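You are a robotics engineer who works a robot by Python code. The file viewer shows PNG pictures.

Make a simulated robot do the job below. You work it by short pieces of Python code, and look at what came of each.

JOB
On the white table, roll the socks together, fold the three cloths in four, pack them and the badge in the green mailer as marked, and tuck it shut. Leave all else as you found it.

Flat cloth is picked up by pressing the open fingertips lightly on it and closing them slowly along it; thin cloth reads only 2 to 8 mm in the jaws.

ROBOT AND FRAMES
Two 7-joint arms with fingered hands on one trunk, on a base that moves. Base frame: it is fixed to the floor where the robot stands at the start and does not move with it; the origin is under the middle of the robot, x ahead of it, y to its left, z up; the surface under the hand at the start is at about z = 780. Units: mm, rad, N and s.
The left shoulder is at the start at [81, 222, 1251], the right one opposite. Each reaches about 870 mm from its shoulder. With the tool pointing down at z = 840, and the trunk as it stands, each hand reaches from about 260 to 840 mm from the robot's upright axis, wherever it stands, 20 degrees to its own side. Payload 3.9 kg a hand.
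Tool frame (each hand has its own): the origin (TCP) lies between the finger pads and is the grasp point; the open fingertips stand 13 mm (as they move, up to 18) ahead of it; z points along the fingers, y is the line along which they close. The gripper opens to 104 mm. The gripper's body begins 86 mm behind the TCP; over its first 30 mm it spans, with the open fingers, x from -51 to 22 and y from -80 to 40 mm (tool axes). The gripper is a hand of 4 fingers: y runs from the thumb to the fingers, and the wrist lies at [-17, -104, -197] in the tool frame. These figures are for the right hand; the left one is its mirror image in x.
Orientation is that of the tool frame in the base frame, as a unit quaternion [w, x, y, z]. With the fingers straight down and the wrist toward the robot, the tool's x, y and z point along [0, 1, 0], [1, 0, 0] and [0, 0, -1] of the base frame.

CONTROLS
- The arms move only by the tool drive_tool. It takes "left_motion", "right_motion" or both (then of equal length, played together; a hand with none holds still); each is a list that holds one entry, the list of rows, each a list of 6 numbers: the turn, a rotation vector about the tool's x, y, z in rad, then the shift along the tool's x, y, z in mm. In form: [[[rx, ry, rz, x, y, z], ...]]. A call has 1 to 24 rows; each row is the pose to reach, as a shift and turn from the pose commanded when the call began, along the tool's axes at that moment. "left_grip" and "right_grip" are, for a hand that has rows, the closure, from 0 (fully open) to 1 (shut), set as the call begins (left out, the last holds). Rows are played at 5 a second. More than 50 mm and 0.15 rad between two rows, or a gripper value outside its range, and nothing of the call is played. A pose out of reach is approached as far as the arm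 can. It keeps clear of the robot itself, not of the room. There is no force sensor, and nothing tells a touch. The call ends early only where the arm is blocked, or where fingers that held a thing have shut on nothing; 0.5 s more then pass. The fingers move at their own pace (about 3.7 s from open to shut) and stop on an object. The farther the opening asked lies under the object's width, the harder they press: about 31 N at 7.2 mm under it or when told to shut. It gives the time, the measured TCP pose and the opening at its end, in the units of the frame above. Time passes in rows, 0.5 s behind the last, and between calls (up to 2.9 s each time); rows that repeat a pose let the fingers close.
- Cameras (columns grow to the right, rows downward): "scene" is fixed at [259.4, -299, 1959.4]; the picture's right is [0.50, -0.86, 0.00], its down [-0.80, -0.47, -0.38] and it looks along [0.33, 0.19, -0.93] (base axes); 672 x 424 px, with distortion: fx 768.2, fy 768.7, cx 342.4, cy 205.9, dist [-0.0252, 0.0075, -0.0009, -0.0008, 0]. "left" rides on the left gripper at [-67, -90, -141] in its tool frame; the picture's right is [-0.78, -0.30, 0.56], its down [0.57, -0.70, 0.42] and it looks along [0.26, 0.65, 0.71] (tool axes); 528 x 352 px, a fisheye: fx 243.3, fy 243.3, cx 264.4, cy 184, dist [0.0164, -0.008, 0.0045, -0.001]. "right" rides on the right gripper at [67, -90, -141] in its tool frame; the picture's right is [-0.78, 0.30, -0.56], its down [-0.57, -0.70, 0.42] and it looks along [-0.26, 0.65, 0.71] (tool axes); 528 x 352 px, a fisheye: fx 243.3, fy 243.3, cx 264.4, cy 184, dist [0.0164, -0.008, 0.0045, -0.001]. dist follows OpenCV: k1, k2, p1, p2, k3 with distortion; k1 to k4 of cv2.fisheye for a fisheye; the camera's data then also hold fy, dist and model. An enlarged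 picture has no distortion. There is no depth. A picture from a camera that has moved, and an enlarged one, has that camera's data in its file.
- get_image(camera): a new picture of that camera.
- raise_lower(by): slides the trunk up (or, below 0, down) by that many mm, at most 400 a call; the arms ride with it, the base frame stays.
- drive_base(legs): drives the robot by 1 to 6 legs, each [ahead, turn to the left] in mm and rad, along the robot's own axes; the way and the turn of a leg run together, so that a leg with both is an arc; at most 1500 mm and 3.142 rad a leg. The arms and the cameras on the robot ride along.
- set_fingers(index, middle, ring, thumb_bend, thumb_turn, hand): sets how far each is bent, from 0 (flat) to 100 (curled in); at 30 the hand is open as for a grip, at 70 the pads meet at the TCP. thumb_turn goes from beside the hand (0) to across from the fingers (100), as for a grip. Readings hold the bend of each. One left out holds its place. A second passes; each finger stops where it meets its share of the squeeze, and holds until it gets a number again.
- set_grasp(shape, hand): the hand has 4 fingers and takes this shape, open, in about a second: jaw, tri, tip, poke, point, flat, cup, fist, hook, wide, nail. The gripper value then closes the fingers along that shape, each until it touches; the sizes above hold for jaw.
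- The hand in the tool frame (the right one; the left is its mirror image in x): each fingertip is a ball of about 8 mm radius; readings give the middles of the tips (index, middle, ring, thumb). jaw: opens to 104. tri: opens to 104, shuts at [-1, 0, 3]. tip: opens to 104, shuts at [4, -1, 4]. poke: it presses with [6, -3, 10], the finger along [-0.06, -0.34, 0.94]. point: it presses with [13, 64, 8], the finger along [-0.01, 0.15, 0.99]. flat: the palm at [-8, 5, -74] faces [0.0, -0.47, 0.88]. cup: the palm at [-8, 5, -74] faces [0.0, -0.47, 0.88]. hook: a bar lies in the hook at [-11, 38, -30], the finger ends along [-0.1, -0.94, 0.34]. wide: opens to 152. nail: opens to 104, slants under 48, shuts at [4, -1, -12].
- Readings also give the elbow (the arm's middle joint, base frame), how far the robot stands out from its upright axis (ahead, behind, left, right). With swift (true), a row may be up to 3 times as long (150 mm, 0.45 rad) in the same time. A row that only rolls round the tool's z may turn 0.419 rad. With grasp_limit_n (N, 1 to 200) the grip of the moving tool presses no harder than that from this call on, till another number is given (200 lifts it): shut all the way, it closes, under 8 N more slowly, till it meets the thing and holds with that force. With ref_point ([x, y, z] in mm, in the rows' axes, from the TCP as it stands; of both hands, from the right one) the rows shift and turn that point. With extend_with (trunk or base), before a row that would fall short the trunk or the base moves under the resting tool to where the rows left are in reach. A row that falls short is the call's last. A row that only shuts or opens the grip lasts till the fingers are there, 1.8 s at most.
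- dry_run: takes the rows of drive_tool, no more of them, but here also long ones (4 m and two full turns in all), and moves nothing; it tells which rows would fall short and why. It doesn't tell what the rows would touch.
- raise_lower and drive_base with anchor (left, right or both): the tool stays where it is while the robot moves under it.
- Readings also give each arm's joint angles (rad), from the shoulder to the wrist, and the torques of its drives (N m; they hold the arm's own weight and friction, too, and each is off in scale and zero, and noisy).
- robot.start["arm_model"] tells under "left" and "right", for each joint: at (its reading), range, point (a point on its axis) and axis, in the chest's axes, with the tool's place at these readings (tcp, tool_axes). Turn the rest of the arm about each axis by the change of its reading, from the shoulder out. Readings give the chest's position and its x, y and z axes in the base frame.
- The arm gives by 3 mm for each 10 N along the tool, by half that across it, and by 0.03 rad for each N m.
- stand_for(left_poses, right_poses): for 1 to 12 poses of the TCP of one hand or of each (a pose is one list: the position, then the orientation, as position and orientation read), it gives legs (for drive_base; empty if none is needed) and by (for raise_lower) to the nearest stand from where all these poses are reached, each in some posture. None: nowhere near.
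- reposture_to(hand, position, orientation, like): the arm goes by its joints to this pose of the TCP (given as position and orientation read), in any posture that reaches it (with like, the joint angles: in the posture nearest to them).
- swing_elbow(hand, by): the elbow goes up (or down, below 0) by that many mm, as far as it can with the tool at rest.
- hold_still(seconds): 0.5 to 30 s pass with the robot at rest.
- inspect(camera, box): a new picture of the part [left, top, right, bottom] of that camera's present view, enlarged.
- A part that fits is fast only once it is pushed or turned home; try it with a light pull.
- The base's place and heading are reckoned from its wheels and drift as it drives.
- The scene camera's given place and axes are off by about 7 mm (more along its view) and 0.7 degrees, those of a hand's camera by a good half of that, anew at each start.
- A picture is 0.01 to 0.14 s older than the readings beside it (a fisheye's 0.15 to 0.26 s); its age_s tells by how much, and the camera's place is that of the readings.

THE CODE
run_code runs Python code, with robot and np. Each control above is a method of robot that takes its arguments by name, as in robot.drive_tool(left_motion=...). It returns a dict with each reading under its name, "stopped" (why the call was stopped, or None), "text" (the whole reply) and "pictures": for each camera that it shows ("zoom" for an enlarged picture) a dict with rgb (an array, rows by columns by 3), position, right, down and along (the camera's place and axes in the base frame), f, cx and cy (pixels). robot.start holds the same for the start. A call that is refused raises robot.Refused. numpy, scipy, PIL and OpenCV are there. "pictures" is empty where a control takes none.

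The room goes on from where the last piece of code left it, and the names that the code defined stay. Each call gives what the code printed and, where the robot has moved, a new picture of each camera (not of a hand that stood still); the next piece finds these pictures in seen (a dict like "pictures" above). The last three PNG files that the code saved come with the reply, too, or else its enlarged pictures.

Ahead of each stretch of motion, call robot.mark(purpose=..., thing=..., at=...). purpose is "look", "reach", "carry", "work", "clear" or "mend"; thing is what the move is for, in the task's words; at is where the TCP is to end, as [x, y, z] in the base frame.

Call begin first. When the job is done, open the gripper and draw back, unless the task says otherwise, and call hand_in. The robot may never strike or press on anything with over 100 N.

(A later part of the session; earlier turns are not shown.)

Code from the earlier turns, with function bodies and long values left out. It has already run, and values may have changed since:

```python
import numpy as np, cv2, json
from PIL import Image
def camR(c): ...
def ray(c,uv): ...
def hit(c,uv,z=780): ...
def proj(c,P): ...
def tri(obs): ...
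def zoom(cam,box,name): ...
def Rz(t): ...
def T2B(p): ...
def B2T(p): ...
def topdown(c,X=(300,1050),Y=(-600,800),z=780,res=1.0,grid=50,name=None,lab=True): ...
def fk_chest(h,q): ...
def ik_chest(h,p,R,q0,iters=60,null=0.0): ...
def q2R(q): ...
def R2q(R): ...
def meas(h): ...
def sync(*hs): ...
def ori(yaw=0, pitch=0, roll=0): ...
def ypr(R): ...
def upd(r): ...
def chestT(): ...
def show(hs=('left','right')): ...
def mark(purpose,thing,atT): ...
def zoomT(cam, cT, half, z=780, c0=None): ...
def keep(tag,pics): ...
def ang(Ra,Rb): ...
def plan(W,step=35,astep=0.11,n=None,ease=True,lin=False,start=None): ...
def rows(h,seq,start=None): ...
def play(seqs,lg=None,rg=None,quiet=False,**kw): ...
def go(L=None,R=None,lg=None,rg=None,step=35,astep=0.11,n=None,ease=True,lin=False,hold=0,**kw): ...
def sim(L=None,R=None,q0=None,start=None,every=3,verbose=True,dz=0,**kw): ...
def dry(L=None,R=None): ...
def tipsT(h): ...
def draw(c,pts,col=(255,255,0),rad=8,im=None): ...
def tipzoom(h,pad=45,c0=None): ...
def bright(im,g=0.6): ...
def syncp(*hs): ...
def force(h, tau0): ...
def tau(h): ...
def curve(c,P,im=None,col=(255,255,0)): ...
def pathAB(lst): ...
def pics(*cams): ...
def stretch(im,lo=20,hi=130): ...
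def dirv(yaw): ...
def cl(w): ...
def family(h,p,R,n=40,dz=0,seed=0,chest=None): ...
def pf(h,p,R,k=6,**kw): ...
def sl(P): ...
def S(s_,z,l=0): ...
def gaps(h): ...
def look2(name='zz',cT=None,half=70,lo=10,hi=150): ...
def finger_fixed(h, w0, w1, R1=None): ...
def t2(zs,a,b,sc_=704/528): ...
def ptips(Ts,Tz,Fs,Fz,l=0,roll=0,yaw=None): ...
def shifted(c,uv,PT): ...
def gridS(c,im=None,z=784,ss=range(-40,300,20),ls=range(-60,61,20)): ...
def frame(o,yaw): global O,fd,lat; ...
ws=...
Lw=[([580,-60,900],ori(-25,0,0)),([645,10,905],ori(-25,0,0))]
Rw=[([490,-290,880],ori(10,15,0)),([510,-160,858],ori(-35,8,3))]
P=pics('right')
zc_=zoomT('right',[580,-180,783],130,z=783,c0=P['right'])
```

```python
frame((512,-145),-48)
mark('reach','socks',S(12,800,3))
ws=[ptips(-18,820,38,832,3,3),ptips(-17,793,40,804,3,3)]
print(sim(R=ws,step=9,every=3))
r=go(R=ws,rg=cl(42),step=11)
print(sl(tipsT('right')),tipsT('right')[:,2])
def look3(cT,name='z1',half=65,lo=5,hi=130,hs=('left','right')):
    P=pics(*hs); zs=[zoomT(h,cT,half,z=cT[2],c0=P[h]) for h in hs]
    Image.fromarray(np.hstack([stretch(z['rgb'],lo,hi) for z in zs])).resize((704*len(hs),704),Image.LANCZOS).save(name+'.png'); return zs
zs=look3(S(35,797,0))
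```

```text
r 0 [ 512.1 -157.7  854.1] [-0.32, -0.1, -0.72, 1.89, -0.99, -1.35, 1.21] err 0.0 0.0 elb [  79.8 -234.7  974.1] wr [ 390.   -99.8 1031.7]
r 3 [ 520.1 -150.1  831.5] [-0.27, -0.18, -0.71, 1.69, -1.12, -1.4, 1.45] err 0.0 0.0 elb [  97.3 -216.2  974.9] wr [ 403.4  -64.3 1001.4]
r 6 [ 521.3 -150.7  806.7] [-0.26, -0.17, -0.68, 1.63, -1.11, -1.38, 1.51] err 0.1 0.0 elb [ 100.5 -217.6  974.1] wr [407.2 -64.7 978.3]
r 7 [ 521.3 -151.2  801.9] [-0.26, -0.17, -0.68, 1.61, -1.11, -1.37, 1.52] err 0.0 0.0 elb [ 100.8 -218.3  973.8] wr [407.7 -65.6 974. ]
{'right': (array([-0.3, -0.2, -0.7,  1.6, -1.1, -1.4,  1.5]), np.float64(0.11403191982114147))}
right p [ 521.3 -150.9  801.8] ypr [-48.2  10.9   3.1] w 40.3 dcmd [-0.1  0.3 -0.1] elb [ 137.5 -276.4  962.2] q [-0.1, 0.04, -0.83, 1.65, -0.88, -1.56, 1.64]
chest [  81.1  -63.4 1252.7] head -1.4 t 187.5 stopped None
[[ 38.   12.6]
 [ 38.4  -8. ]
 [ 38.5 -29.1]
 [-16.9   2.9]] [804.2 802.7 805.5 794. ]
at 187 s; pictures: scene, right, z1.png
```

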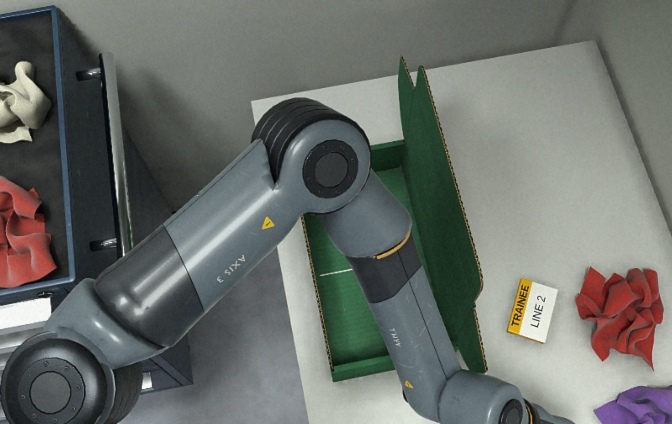

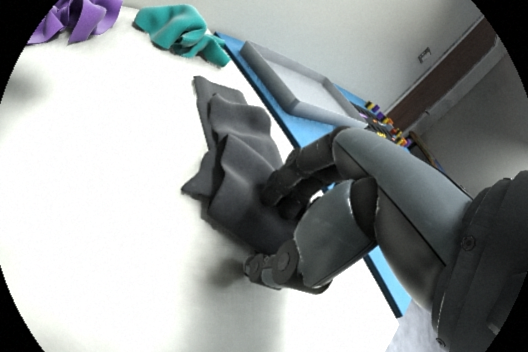

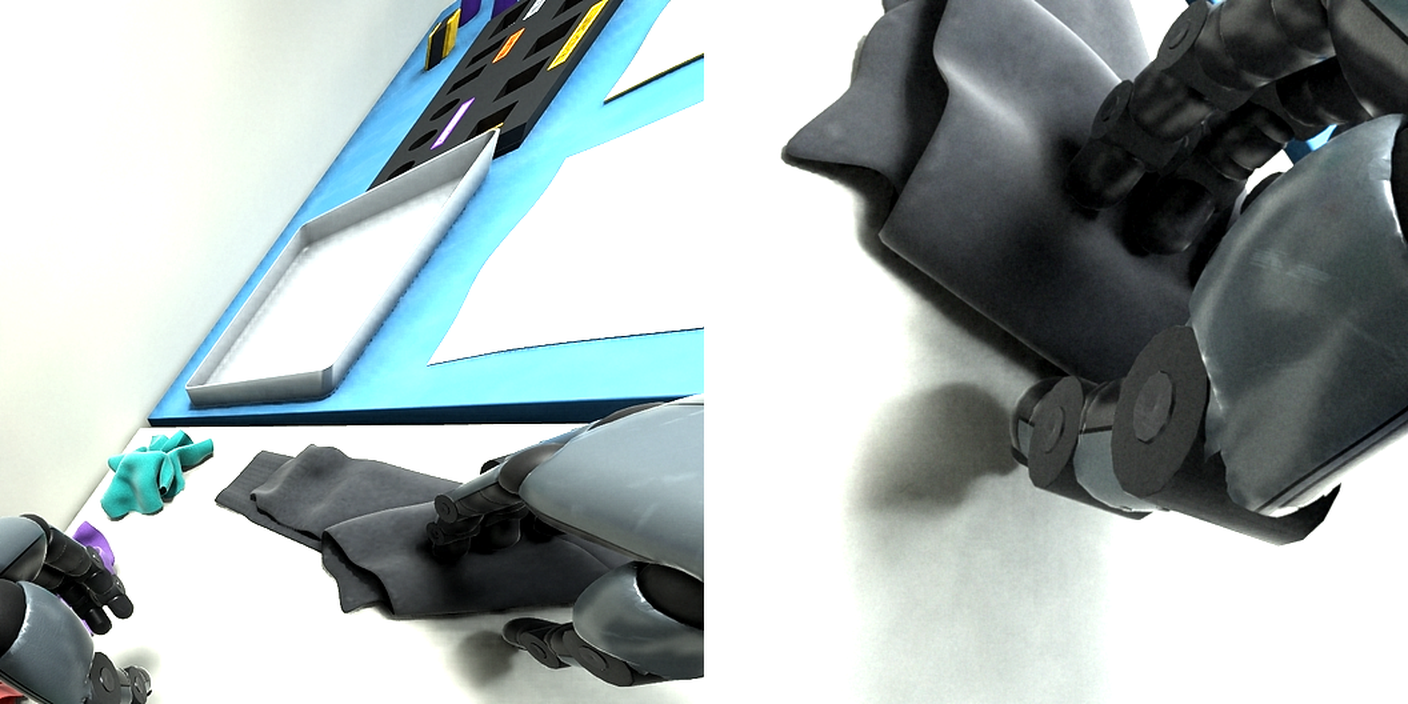

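```python
mark('work','socks',[634,-213,820])
r=go(R=[ptips(-2,791.8,37,802,3,3),ptips(13,793,34,802,3,3)],rg=1,n=8,ease=False,lin=True,hold=1,grasp_limit_n=12)
print(gaps('right'),sl(tipsT('right')),tipsT('right')[:,2])
ws=[(S(28,818,3),ori(-46,12,2)),([548,-177,840],ori(-40,-5,0)),([572,-191,851],ori(-32,-19,0)),([600,-203,848],ori(-24,-30,0)),([622,-210,834],ori(-17,-37,0)),([634,-213,821],ori(-14,-39,0))]
print(sim(R=ws,step=9,verbose=False))
r=go(R=ws,step=9)
print(gaps('right'),tipsT('right'))
zs=look3([605,-200,805],half=60)
```

```text
right p [ 528.6 -159.1  801.2] ypr [-47.8  23.2   2.9] w 0.0 dcmd [-0.3  0.5  0.5] elb [ 154.2 -295.1  962. ] q [-0.03, 0.1, -0.93, 1.54, -1.0, -1.6, 1.8]
chest [  80.9  -63.4 1252.4] head -1.4 t 189.7 stopped None
[ 5.4  4.9 14.9] [[ 31.4   9.8]
 [ 30.7  -8.1]
 [ 23.1 -26.5]
 [ 12.7   1.8]] [800.  797.6 800.3 793.4]
{'right': (array([ 0.5,  0.1, -0.3,  1.2,  0.3, -1.7,  0.6]), np.float64(0.14020228076039332))}
right p [ 634.2 -213.3  820. ] ypr [-14.  -39.3   0. ] w 0.0 dcmd [ 0.2 -0.3 -1. ] elb [ 333.1 -323.7 1027. ] q [0.56, 0.21, -0.41, 1.27, 0.45, -1.72, 0.7]
chest [  81.1  -63.4 1251.8] head -1.4 t 194.0 stopped None
[ 4.6  4.5 15.7] [[ 639.  -207.4  812. ]
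 [ 632.5 -224.3  812.8]
 [ 626.5 -241.5  818.4]
 [ 623.1 -210.6  824.7]]
at 195 s; pictures: scene, right, z1.png
```

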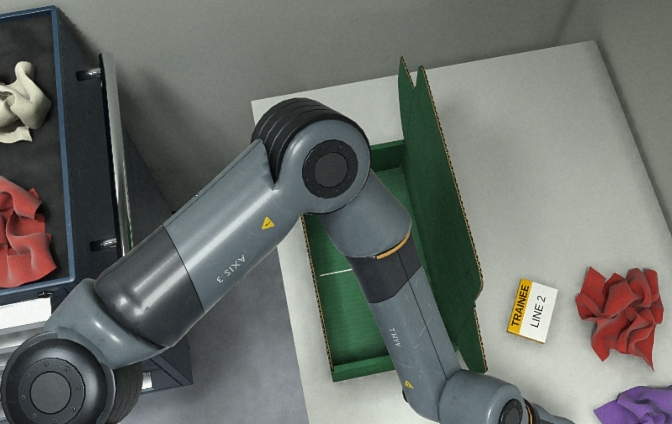

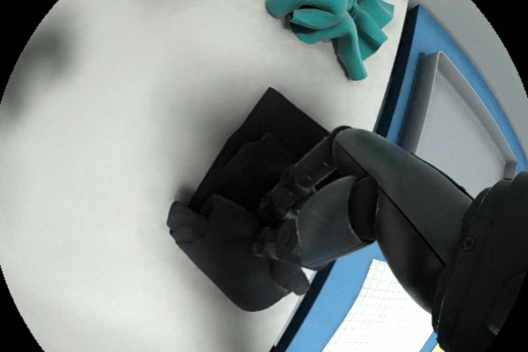

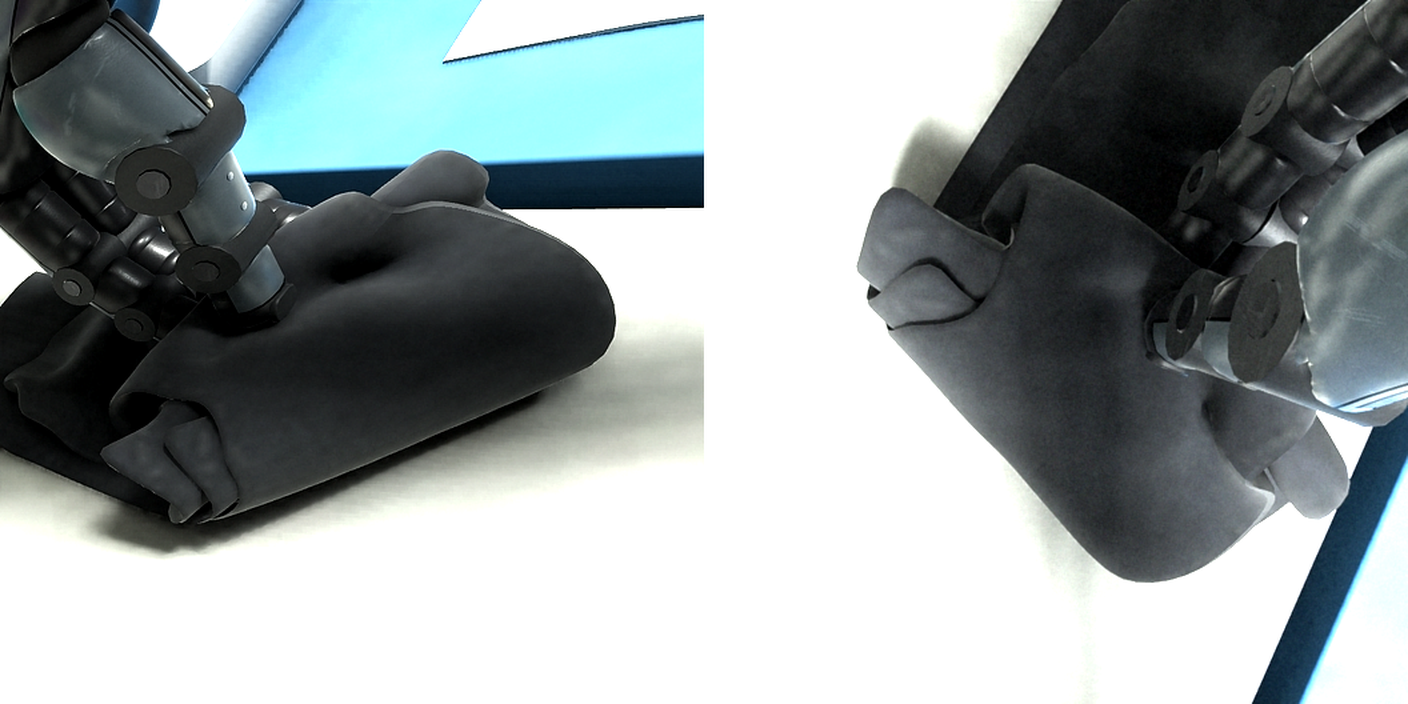

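```python
frame((634,-213),-14)
mark('work','socks',S(20,815,0))
r=go(R=[ptips(-17,830,8,812,0,0)],rg=cl(16),n=4,ease=False,quiet=True)
r=go(R=[ptips(-6,823,28,809,0,0),ptips(4,816,48,808,0,0)],rg=cl(29),step=6)
zs=look3([625,-208,805],half=62)
```

```text
right p [ 659.1 -218.8  814.7] ypr [-13.8 -10.6   0.1] w 28.8 dcmd [-0.8  0.6 -0.7] elb [ 270.3 -352.4  996. ] q [0.34, 0.3, -0.55, 1.56, 0.09, -1.37, 0.86]
chest [  81.   -63.3 1252.2] head -1.4 t 198.0 stopped None
at 198 s; pictures: scene, right, z1.png
```

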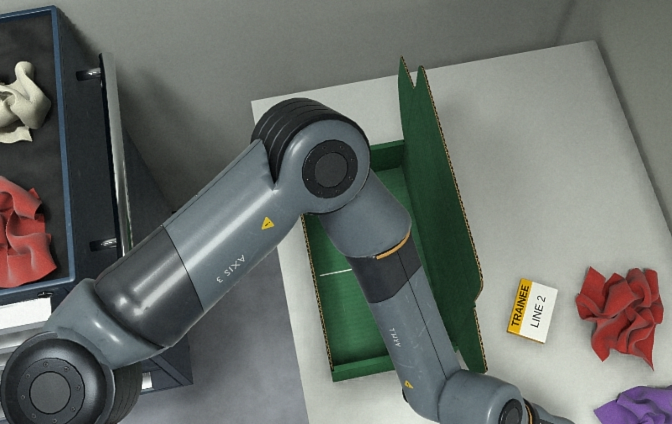

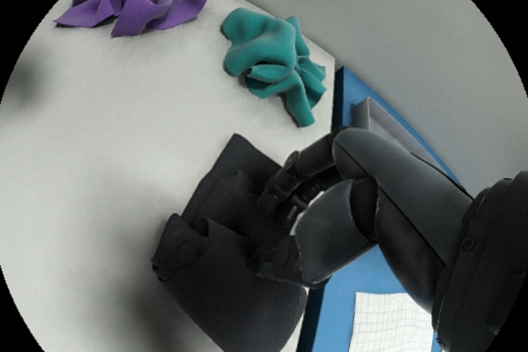

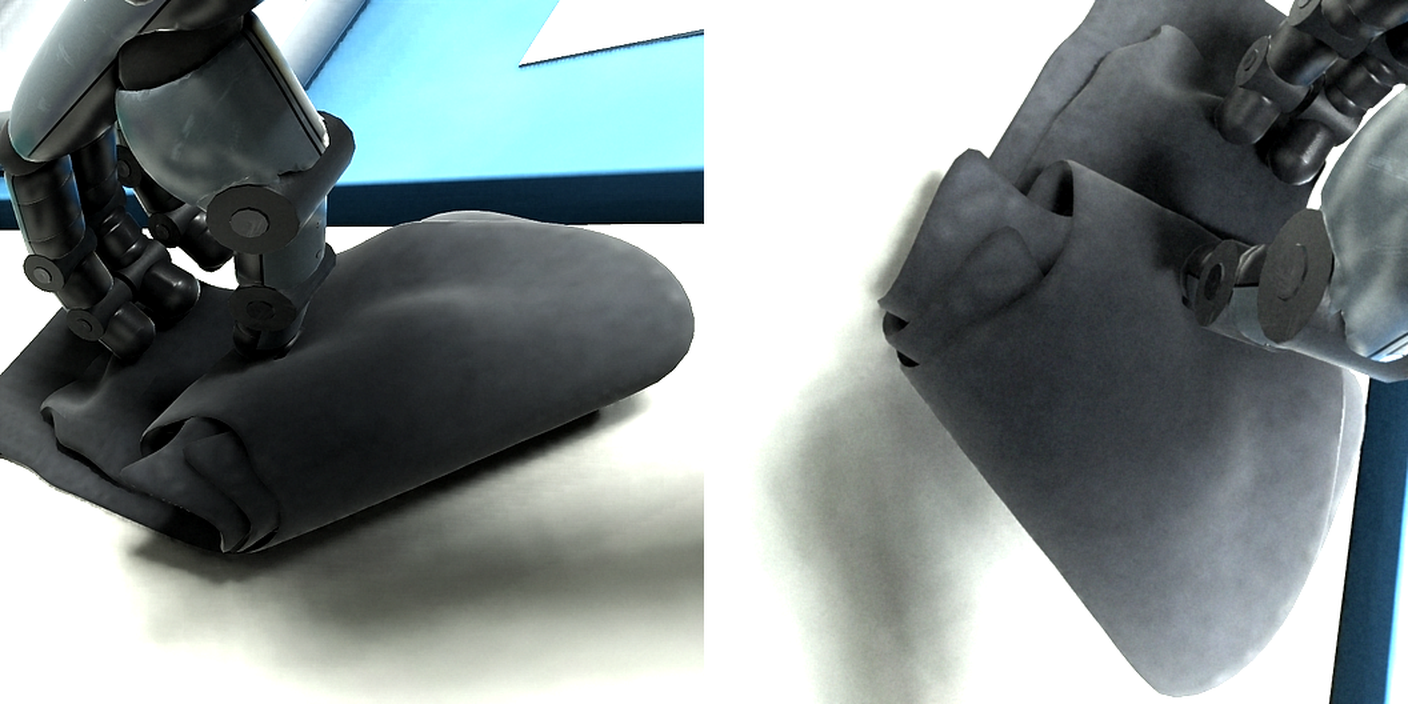

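```python
zl2,off=shifted(zs[0],np.array([265,335])*528/704,tipsT('right')[3]); print(off)
for nm,a,b in(('rear left',(240,551),(908,362)),('front left fold',(143,437),(1040,180)),('toe',(122,472),(972,150)),('rear right',(690,330),(1175,694)),('upper cuff L',(42,408),(1168,26))):
    x,e=t2([zl2,zs[1]],a,b); print(nm,x,sl(x),e)
print(sl(tipsT('right')),tipsT('right')[:,2])
P=pics('right'); zc_=zoomT('right',[640,-200,800],110,z=800,c0=P['right'])
Image.fromarray(bright(topdown(zc_,X=(500,780),Y=(-300,-80),res=0.4,z=803,grid=50),0.5)).save('m1.png')
```

```text
[4.3 0.8 1.1]
rear left [ 610.2 -156.2  787.3] [[-36.8  49.3]] [5.4, 5.4]
front left fold [ 648.6 -168.1  817.6] [[ 3.3 47.1]] [1.6, 1.6]
toe [ 649.  -153.1  817.6] [[ 0.  61.7]] [0.2, 0.2]
rear right [ 551.9 -238.   799. ] [[-73.6 -44.1]] [1.5, 1.5]
upper cuff L [ 717.7 -201.5  774.9] [[78.5 31.4]] [0.4, 0.4]
[[ 46.2   9.1]
 [ 46.6 -10.6]
 [ 47.2 -30.4]
 [  2.3   0.3]] [806.6 807.  809.9 815.9]
at 198 s; pictures: m1.png
```

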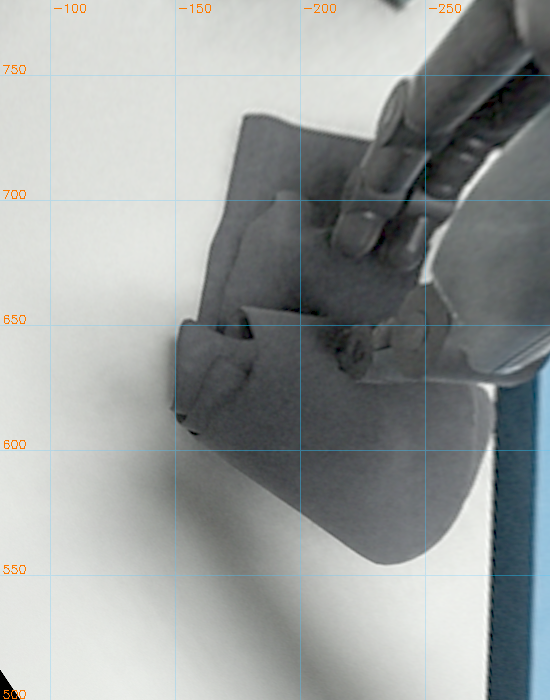

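```python
mark('reach','socks',S(-30,808,0))
r=go(R=[ptips(3,816,44,826,0,0),ptips(3,816,24,826,0,0)],rg=cl(8),n=5,quiet=True)
r=go(R=[ptips(-8,828,14,822,0,0),ptips(-26,842,8,817,0,0),ptips(-58,845,8,816,0,1),ptips(-78,822,8,816,0,2),ptips(-76,793,8,816,0,3)],rg=cl(72),n=15)
print(sl(tipsT('right')),tipsT('right')[:,2])
zs=look3([615,-208,805],half=62)
```

```text
right p [ 598.3 -202.8  814.5] ypr [-13.6  14.9   3.1] w 69.4 dcmd [-1.8  1.9  6.6] elb [ 151.4 -374.   975.1] q [-0.05, 0.36, -0.7, 1.8, -0.55, -1.01, 1.2]
chest [  79.6  -62.8 1252.6] head -1.4 t 203.3 stopped None
[[  4.7  13.3]
 [  5.4  -9.9]
 [  5.2 -31.1]
 [-79.9  -0.8]] [822.2 821.5 823.7 801.5]
at 203 s; pictures: scene, right, z1.png
```

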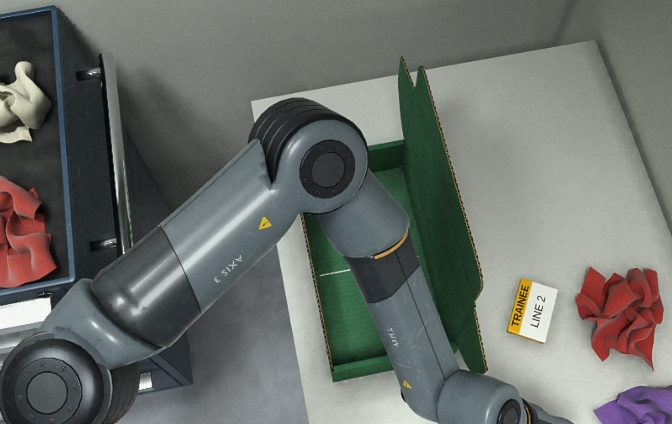

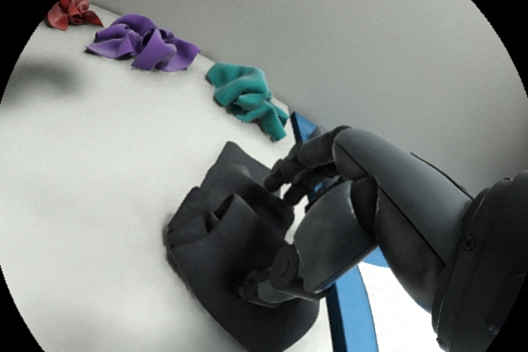

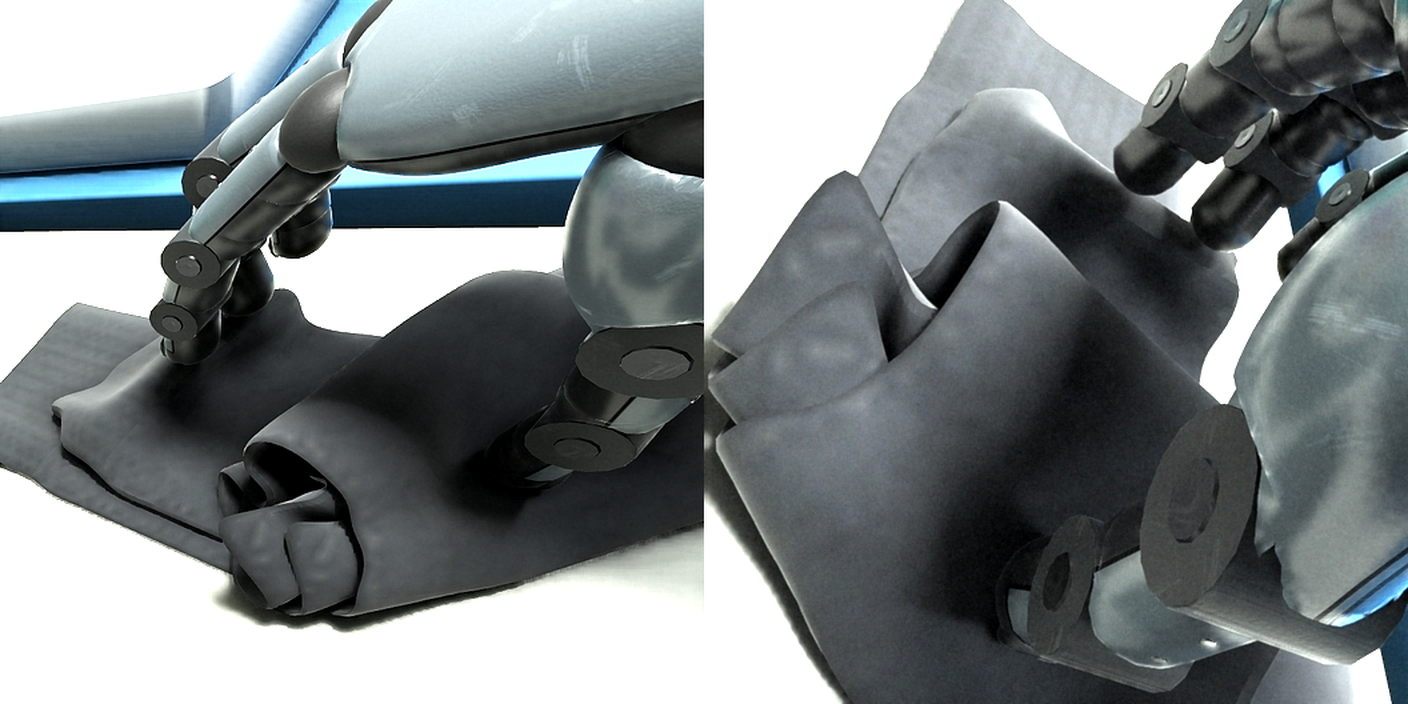

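```python
mark('mend','socks',[545,-175,860])
r=go(R=[ptips(-78,830,6,842,0,3),([545,-178,862],ori(-30,8,3))],rg=cl(60),step=14)
zs=look3([570,-195,805],half=70)
P=pics('right'); zc_=zoomT('right',[600,-190,800],130,z=800,c0=P['right'])
Image.fromarray(bright(topdown(zc_,X=(450,780),Y=(-300,-80),res=0.45,z=800,grid=50),0.6)).save('m1.png')
```

```text
right p [ 545.1 -178.   861.8] ypr [-30.    7.8   3.1] w 57.8 dcmd [ 0.1  0.  -0.2] elb [ 142.  -328.6  965. ] q [-0.08, 0.21, -0.76, 1.96, -0.62, -1.46, 1.26]
chest [  81.2  -63.2 1252.6] head -1.4 t 205.4 stopped None
at 205 s; pictures: scene, right, z1.png, m1.png
```

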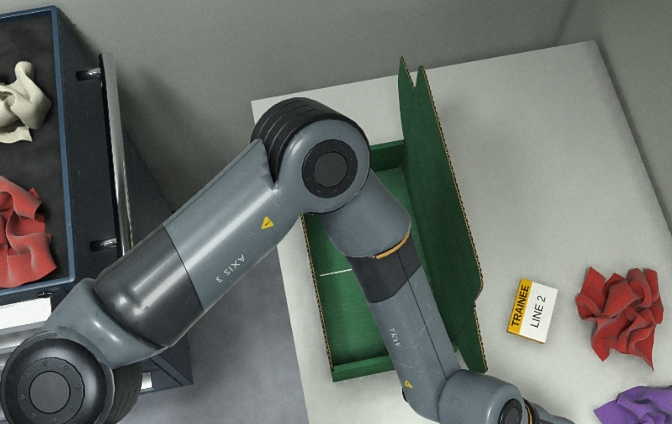

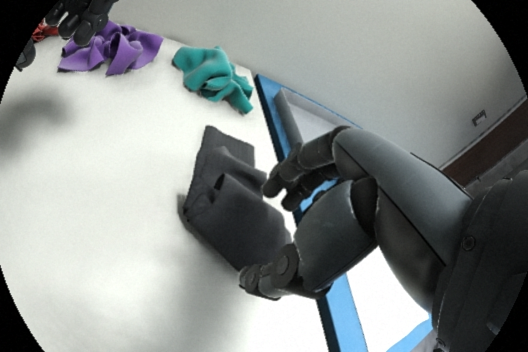

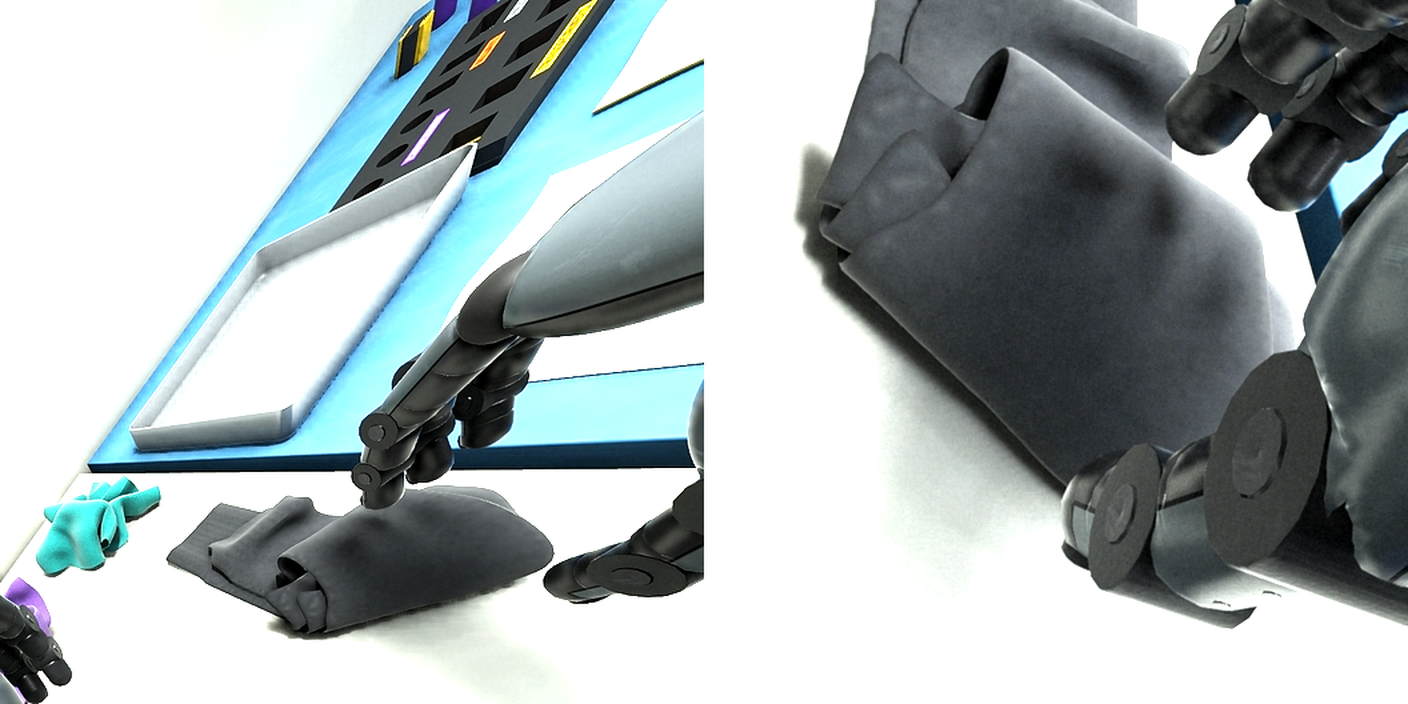

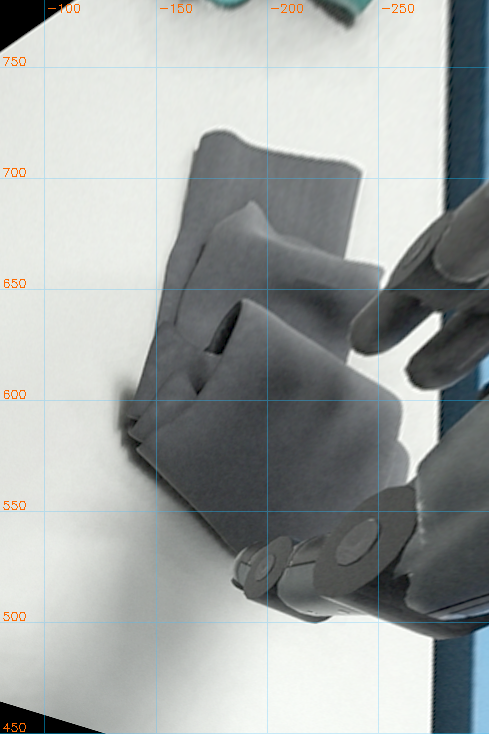

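```python
frame((546,-175),-36)
mark('reach','socks',S(15,803,0))
ws=[ptips(-20,822,46,846,0,3),ptips(-19,792.5,46,812,0,3)]
r=go(R=ws,rg=cl(53),step=11)
print(sl(tipsT('right')),tipsT('right')[:,2])
zs=look3(S(35,802,0),half=58)
```

```text
right p [ 556.  -182.6  804.9] ypr [-36.   16.5   2.8] w 52.5 dcmd [-0.  -0.1 -0.7] elb [ 143.1 -324.   964.2] q [-0.07, 0.2, -0.81, 1.7, -0.85, -1.36, 1.55]
chest [  81.2  -63.1 1252.6] head -1.4 t 207.3 stopped None
[[ 46.1   9.7]
 [ 46.8 -10.6]
 [ 47.2 -33.2]
 [-20.6  -0.2]] [811.  810.2 813.2 792.8]
at 207 s; pictures: scene, right, z1.png
```

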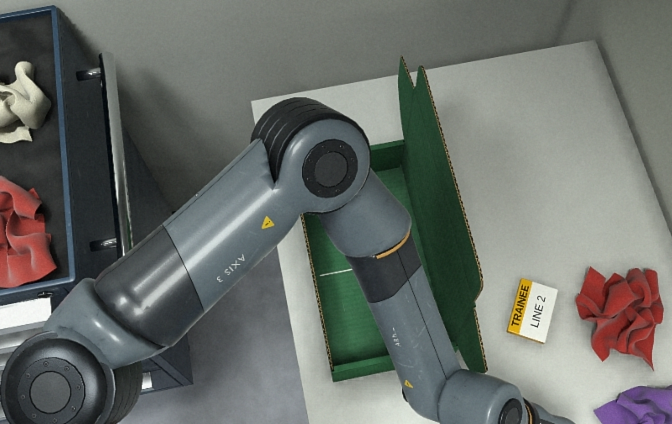

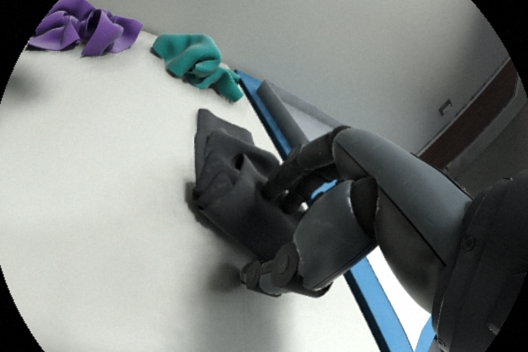

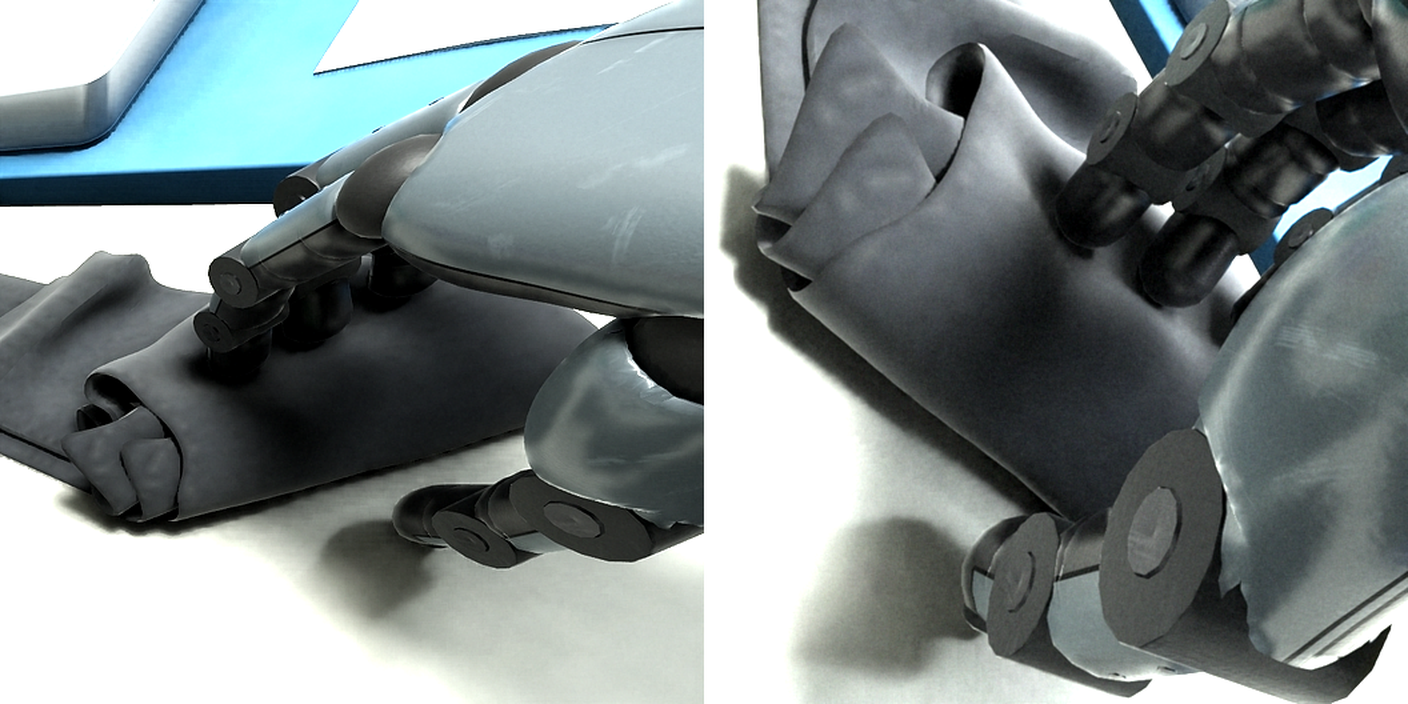

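```python
mark('work','socks',[680,-210,820])
r=go(R=[ptips(0,792,45,808,0,3),ptips(20,793.5,43,807,0,3)],rg=1,n=10,ease=False,lin=True,hold=1,grasp_limit_n=12)
print(gaps('right'),sl(tipsT('right')),tipsT('right')[:,2])
ws=[(S(38,820,0),ori(-34,18,2)),([594,-201,840],ori(-27,0,0)),([620,-205,849],ori(-19,-16,0)),([648,-208,846],ori(-12,-29,0)),([669,-209,834],ori(-8,-37,0)),([682,-209,821],ori(-6,-39,0))]
print(sim(R=ws,step=9,verbose=False))
r=go(R=ws,step=9)
print(gaps('right'),tipsT('right'))
zs=look3([660,-205,805],half=65)
```

```text
right p [ 569.5 -192.2  805.3] ypr [-36.   30.6   3. ] w 0.0 dcmd [-0.4  0.4  2. ] elb [ 154.8 -338.2  966.1] q [-0.03, 0.25, -0.88, 1.57, -1.07, -1.35, 1.76]
chest [  80.6  -63.3 1251.8] head -1.4 t 209.9 stopped None
[10.  10.6 18.9] [[ 38.    6.8]
 [ 38.1 -10.3]
 [ 32.3 -29.6]
 [ 16.1  -0.5]] [805.  804.4 803.6 793.2]
{'right': (array([ 0.8,  0.1, -0.3,  0.9,  0.4, -1.6,  0.5]), np.float64(0.025641649845991515))}
right p [ 681.6 -208.7  820.1] ypr [ -5.8 -39.2   0.2] w 0.0 dcmd [-0.4  0.3 -0.9] elb [ 383.3 -310.9 1073. ] q [0.8, 0.23, -0.53, 0.95, 0.62, -1.58, 0.56]
chest [  81.1  -63.4 1252.2] head -1.4 t 214.1 stopped None
[ 7.2  9.4 18.9] [[ 682.8 -202.   813.4]
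 [ 682.2 -219.4  812.8]
 [ 679.1 -238.2  817.6]
 [ 665.8 -207.7  828.2]]
at 214 s; pictures: scene, right, z1.png
```

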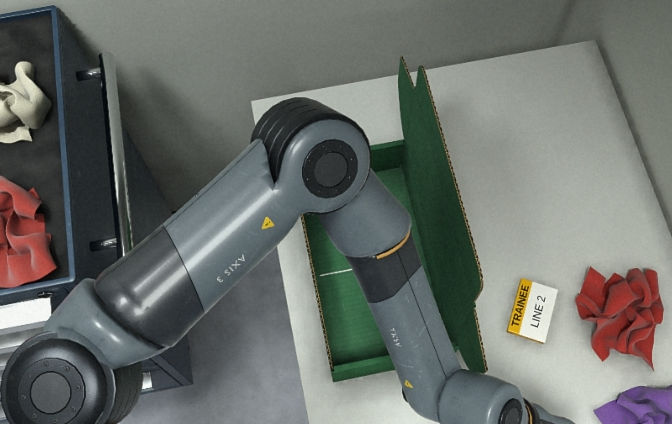

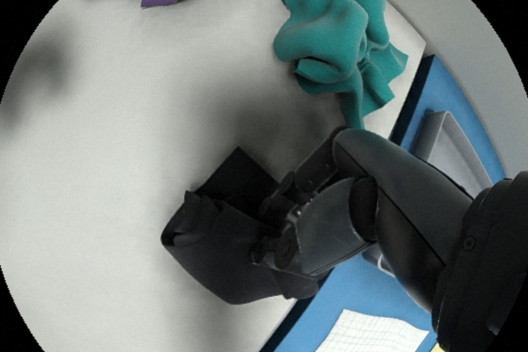

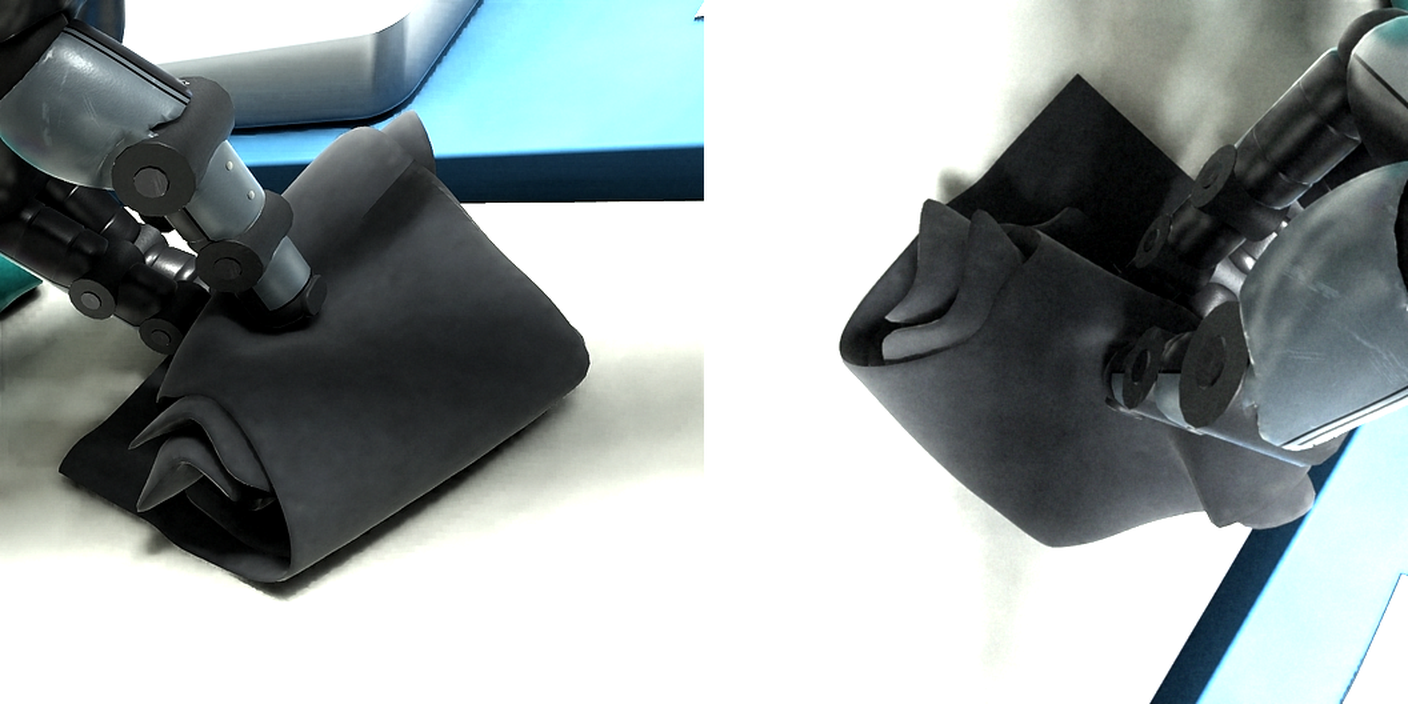

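```python
frame((682,-209),-6)
mark('work','socks',S(36,818,0))
r=go(R=[ptips(-19,831,8,812,0,0)],rg=cl(20),n=4,ease=False,quiet=True)
r=go(R=[ptips(-4,826,31,809,0,0),ptips(14,819,57,808,0,1)],rg=cl(30),step=6)
print(sl(tipsT('right')),tipsT('right')[:,2])
zs=look3([680,-205,805],half=65)
P=pics('right'); zc_=zoomT('right',[690,-205,800],100,z=800,c0=P['right'])
Image.fromarray(bright(topdown(zc_,X=(560,800),Y=(-310,-100),res=0.4,z=800,grid=50),0.5)).save('m1.png')
```

```text
right p [ 717.4 -212.4  816.2] ypr [ -5.9 -14.6   1.1] w 28.4 dcmd [-0.7  0.4 -0.7] elb [ 334.3 -345.1 1033.1] q [0.58, 0.3, -0.57, 1.27, 0.33, -1.29, 0.7]
chest [  81.1  -63.3 1252.1] head -1.4 t 217.4 stopped None
[[ 56.4  10.2]
 [ 55.8 -10. ]
 [ 58.1 -30.4]
 [ 11.3   0.8]] [806.6 806.2 810.1 819.5]
at 218 s; pictures: scene, right, z1.png, m1.png
```

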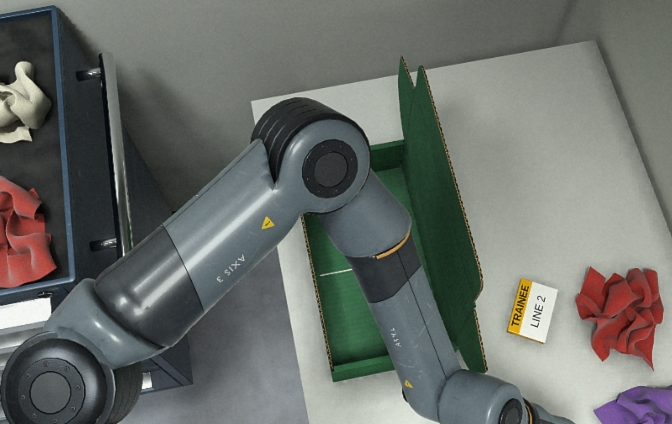

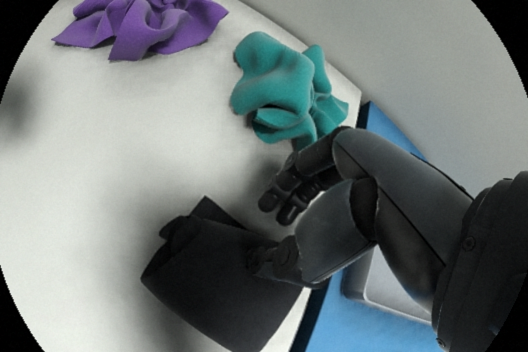

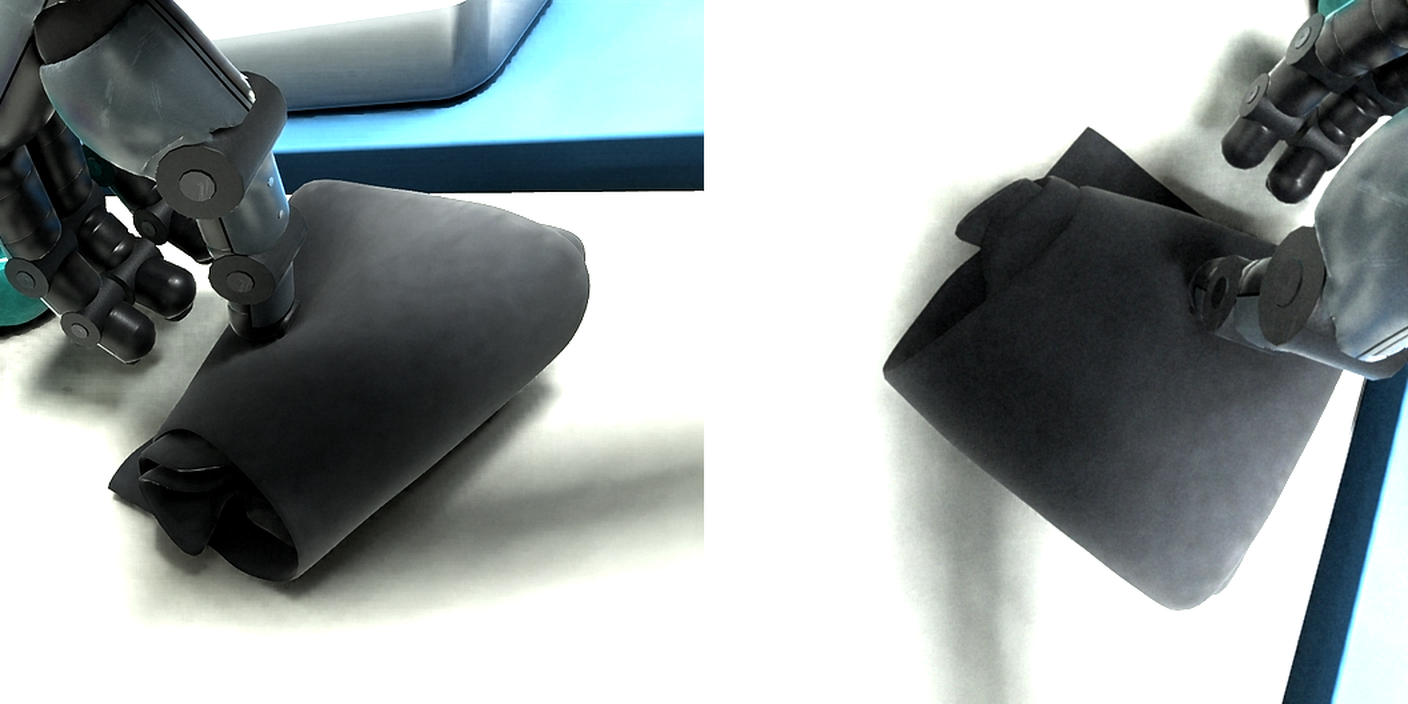

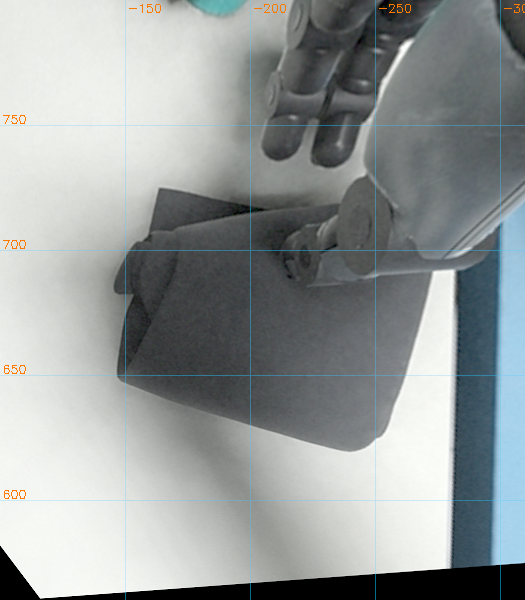

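```python
mark('clear','socks',[700,-212,880])
r=go(R=[ptips(15,845,58,836,0,1),([705,-215,885],ori(-4,-6,2))],rg=cl(50),step=12)
zs=look3([675,-205,805],half=65)
P=pics('right'); zc_=zoomT('right',[680,-205,800],100,z=800,c0=P['right'])
Image.fromarray(bright(topdown(zc_,X=(560,800),Y=(-310,-100),res=0.4,z=800,grid=50),0.5)).save('m1.png')
```

```text
right p [ 705.  -215.   884.4] ypr [-4.1 -6.3  2. ] w 49.0 dcmd [ 0.   0.  -0.6] elb [ 307.7 -370.6 1022. ] q [0.48, 0.38, -0.53, 1.6, 0.25, -1.36, 0.72]
chest [  81.2  -63.2 1252.1] head -1.4 t 219.3 stopped None
at 219 s; pictures: scene, right, z1.png, m1.png
```

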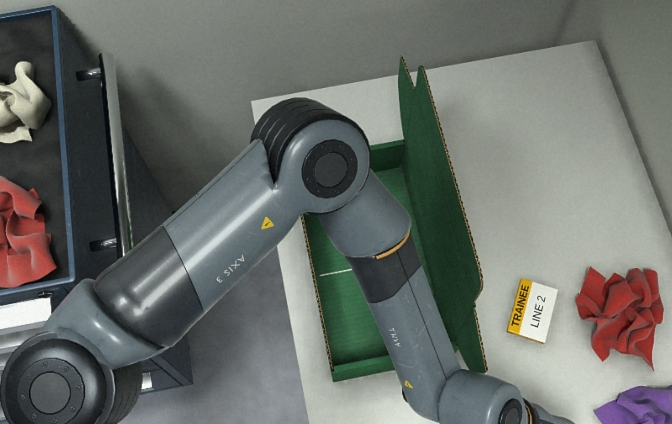

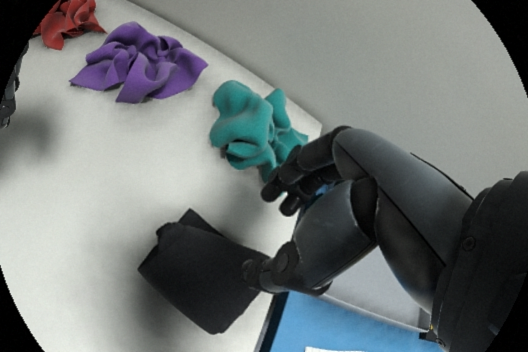

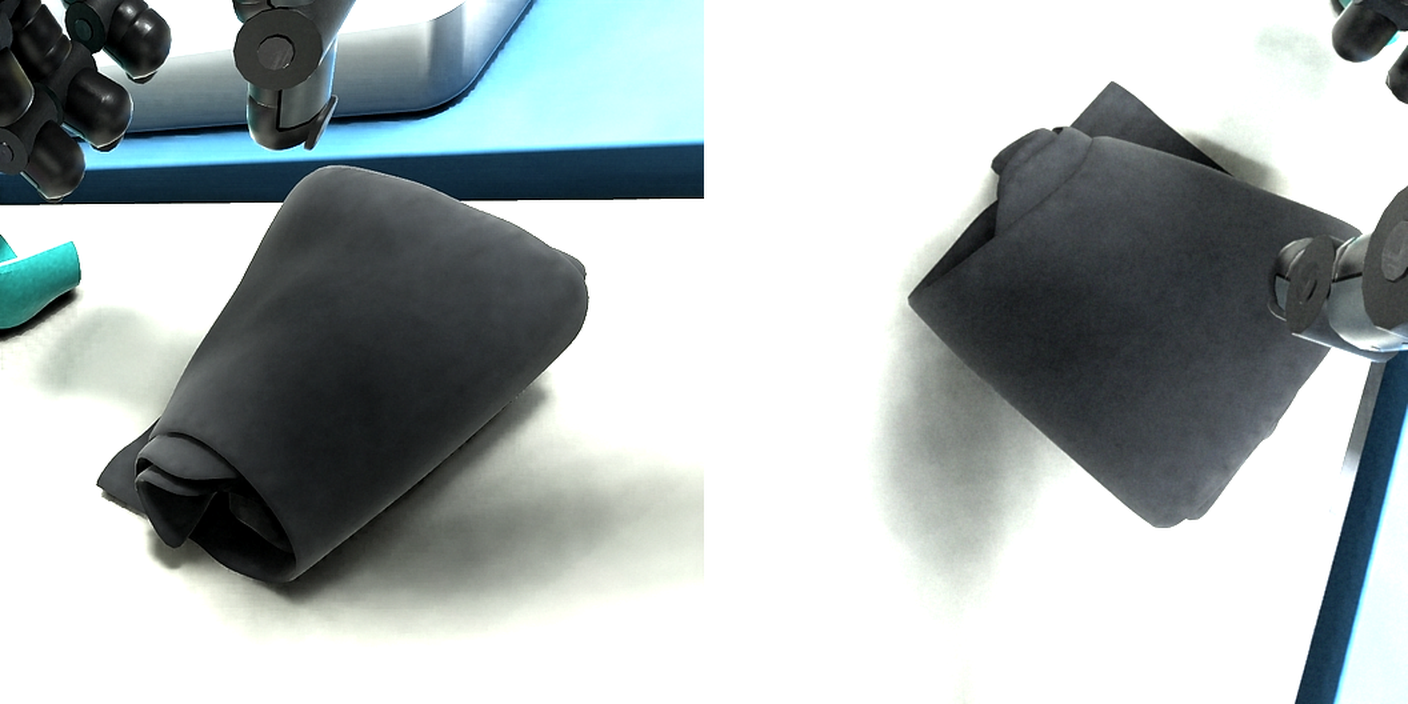

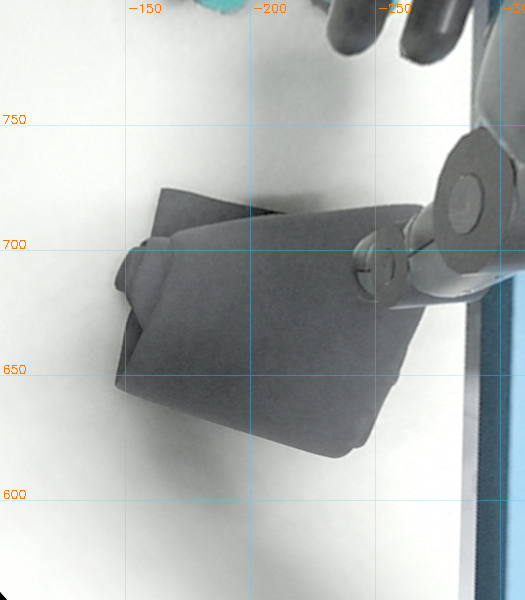

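```python
P=pics(); keep('s20',P)
zp=zoomT('right',[850,0,795],85,z=795,c0=P['right'])
z1_=zoomT('right',[815,20,795],45,z=795,c0=P['right'])
Image.fromarray(np.hstack([zp['rgb'],z1_['rgb']])).resize((1700,850),Image.LANCZOS).save('z1.png')
zt=zoomT('right',[870,-190,795],80,z=795,c0=P['right']); zt2=zoomT('left',[870,-190,795],80,z=795,c0=P['left'])
Image.fromarray(np.hstack([zt['rgb'],zt2['rgb']])).resize((1700,850),Image.LANCZOS).save('z2.png')
```

```text
at 219 s; pictures: z1.png, z2.png
```

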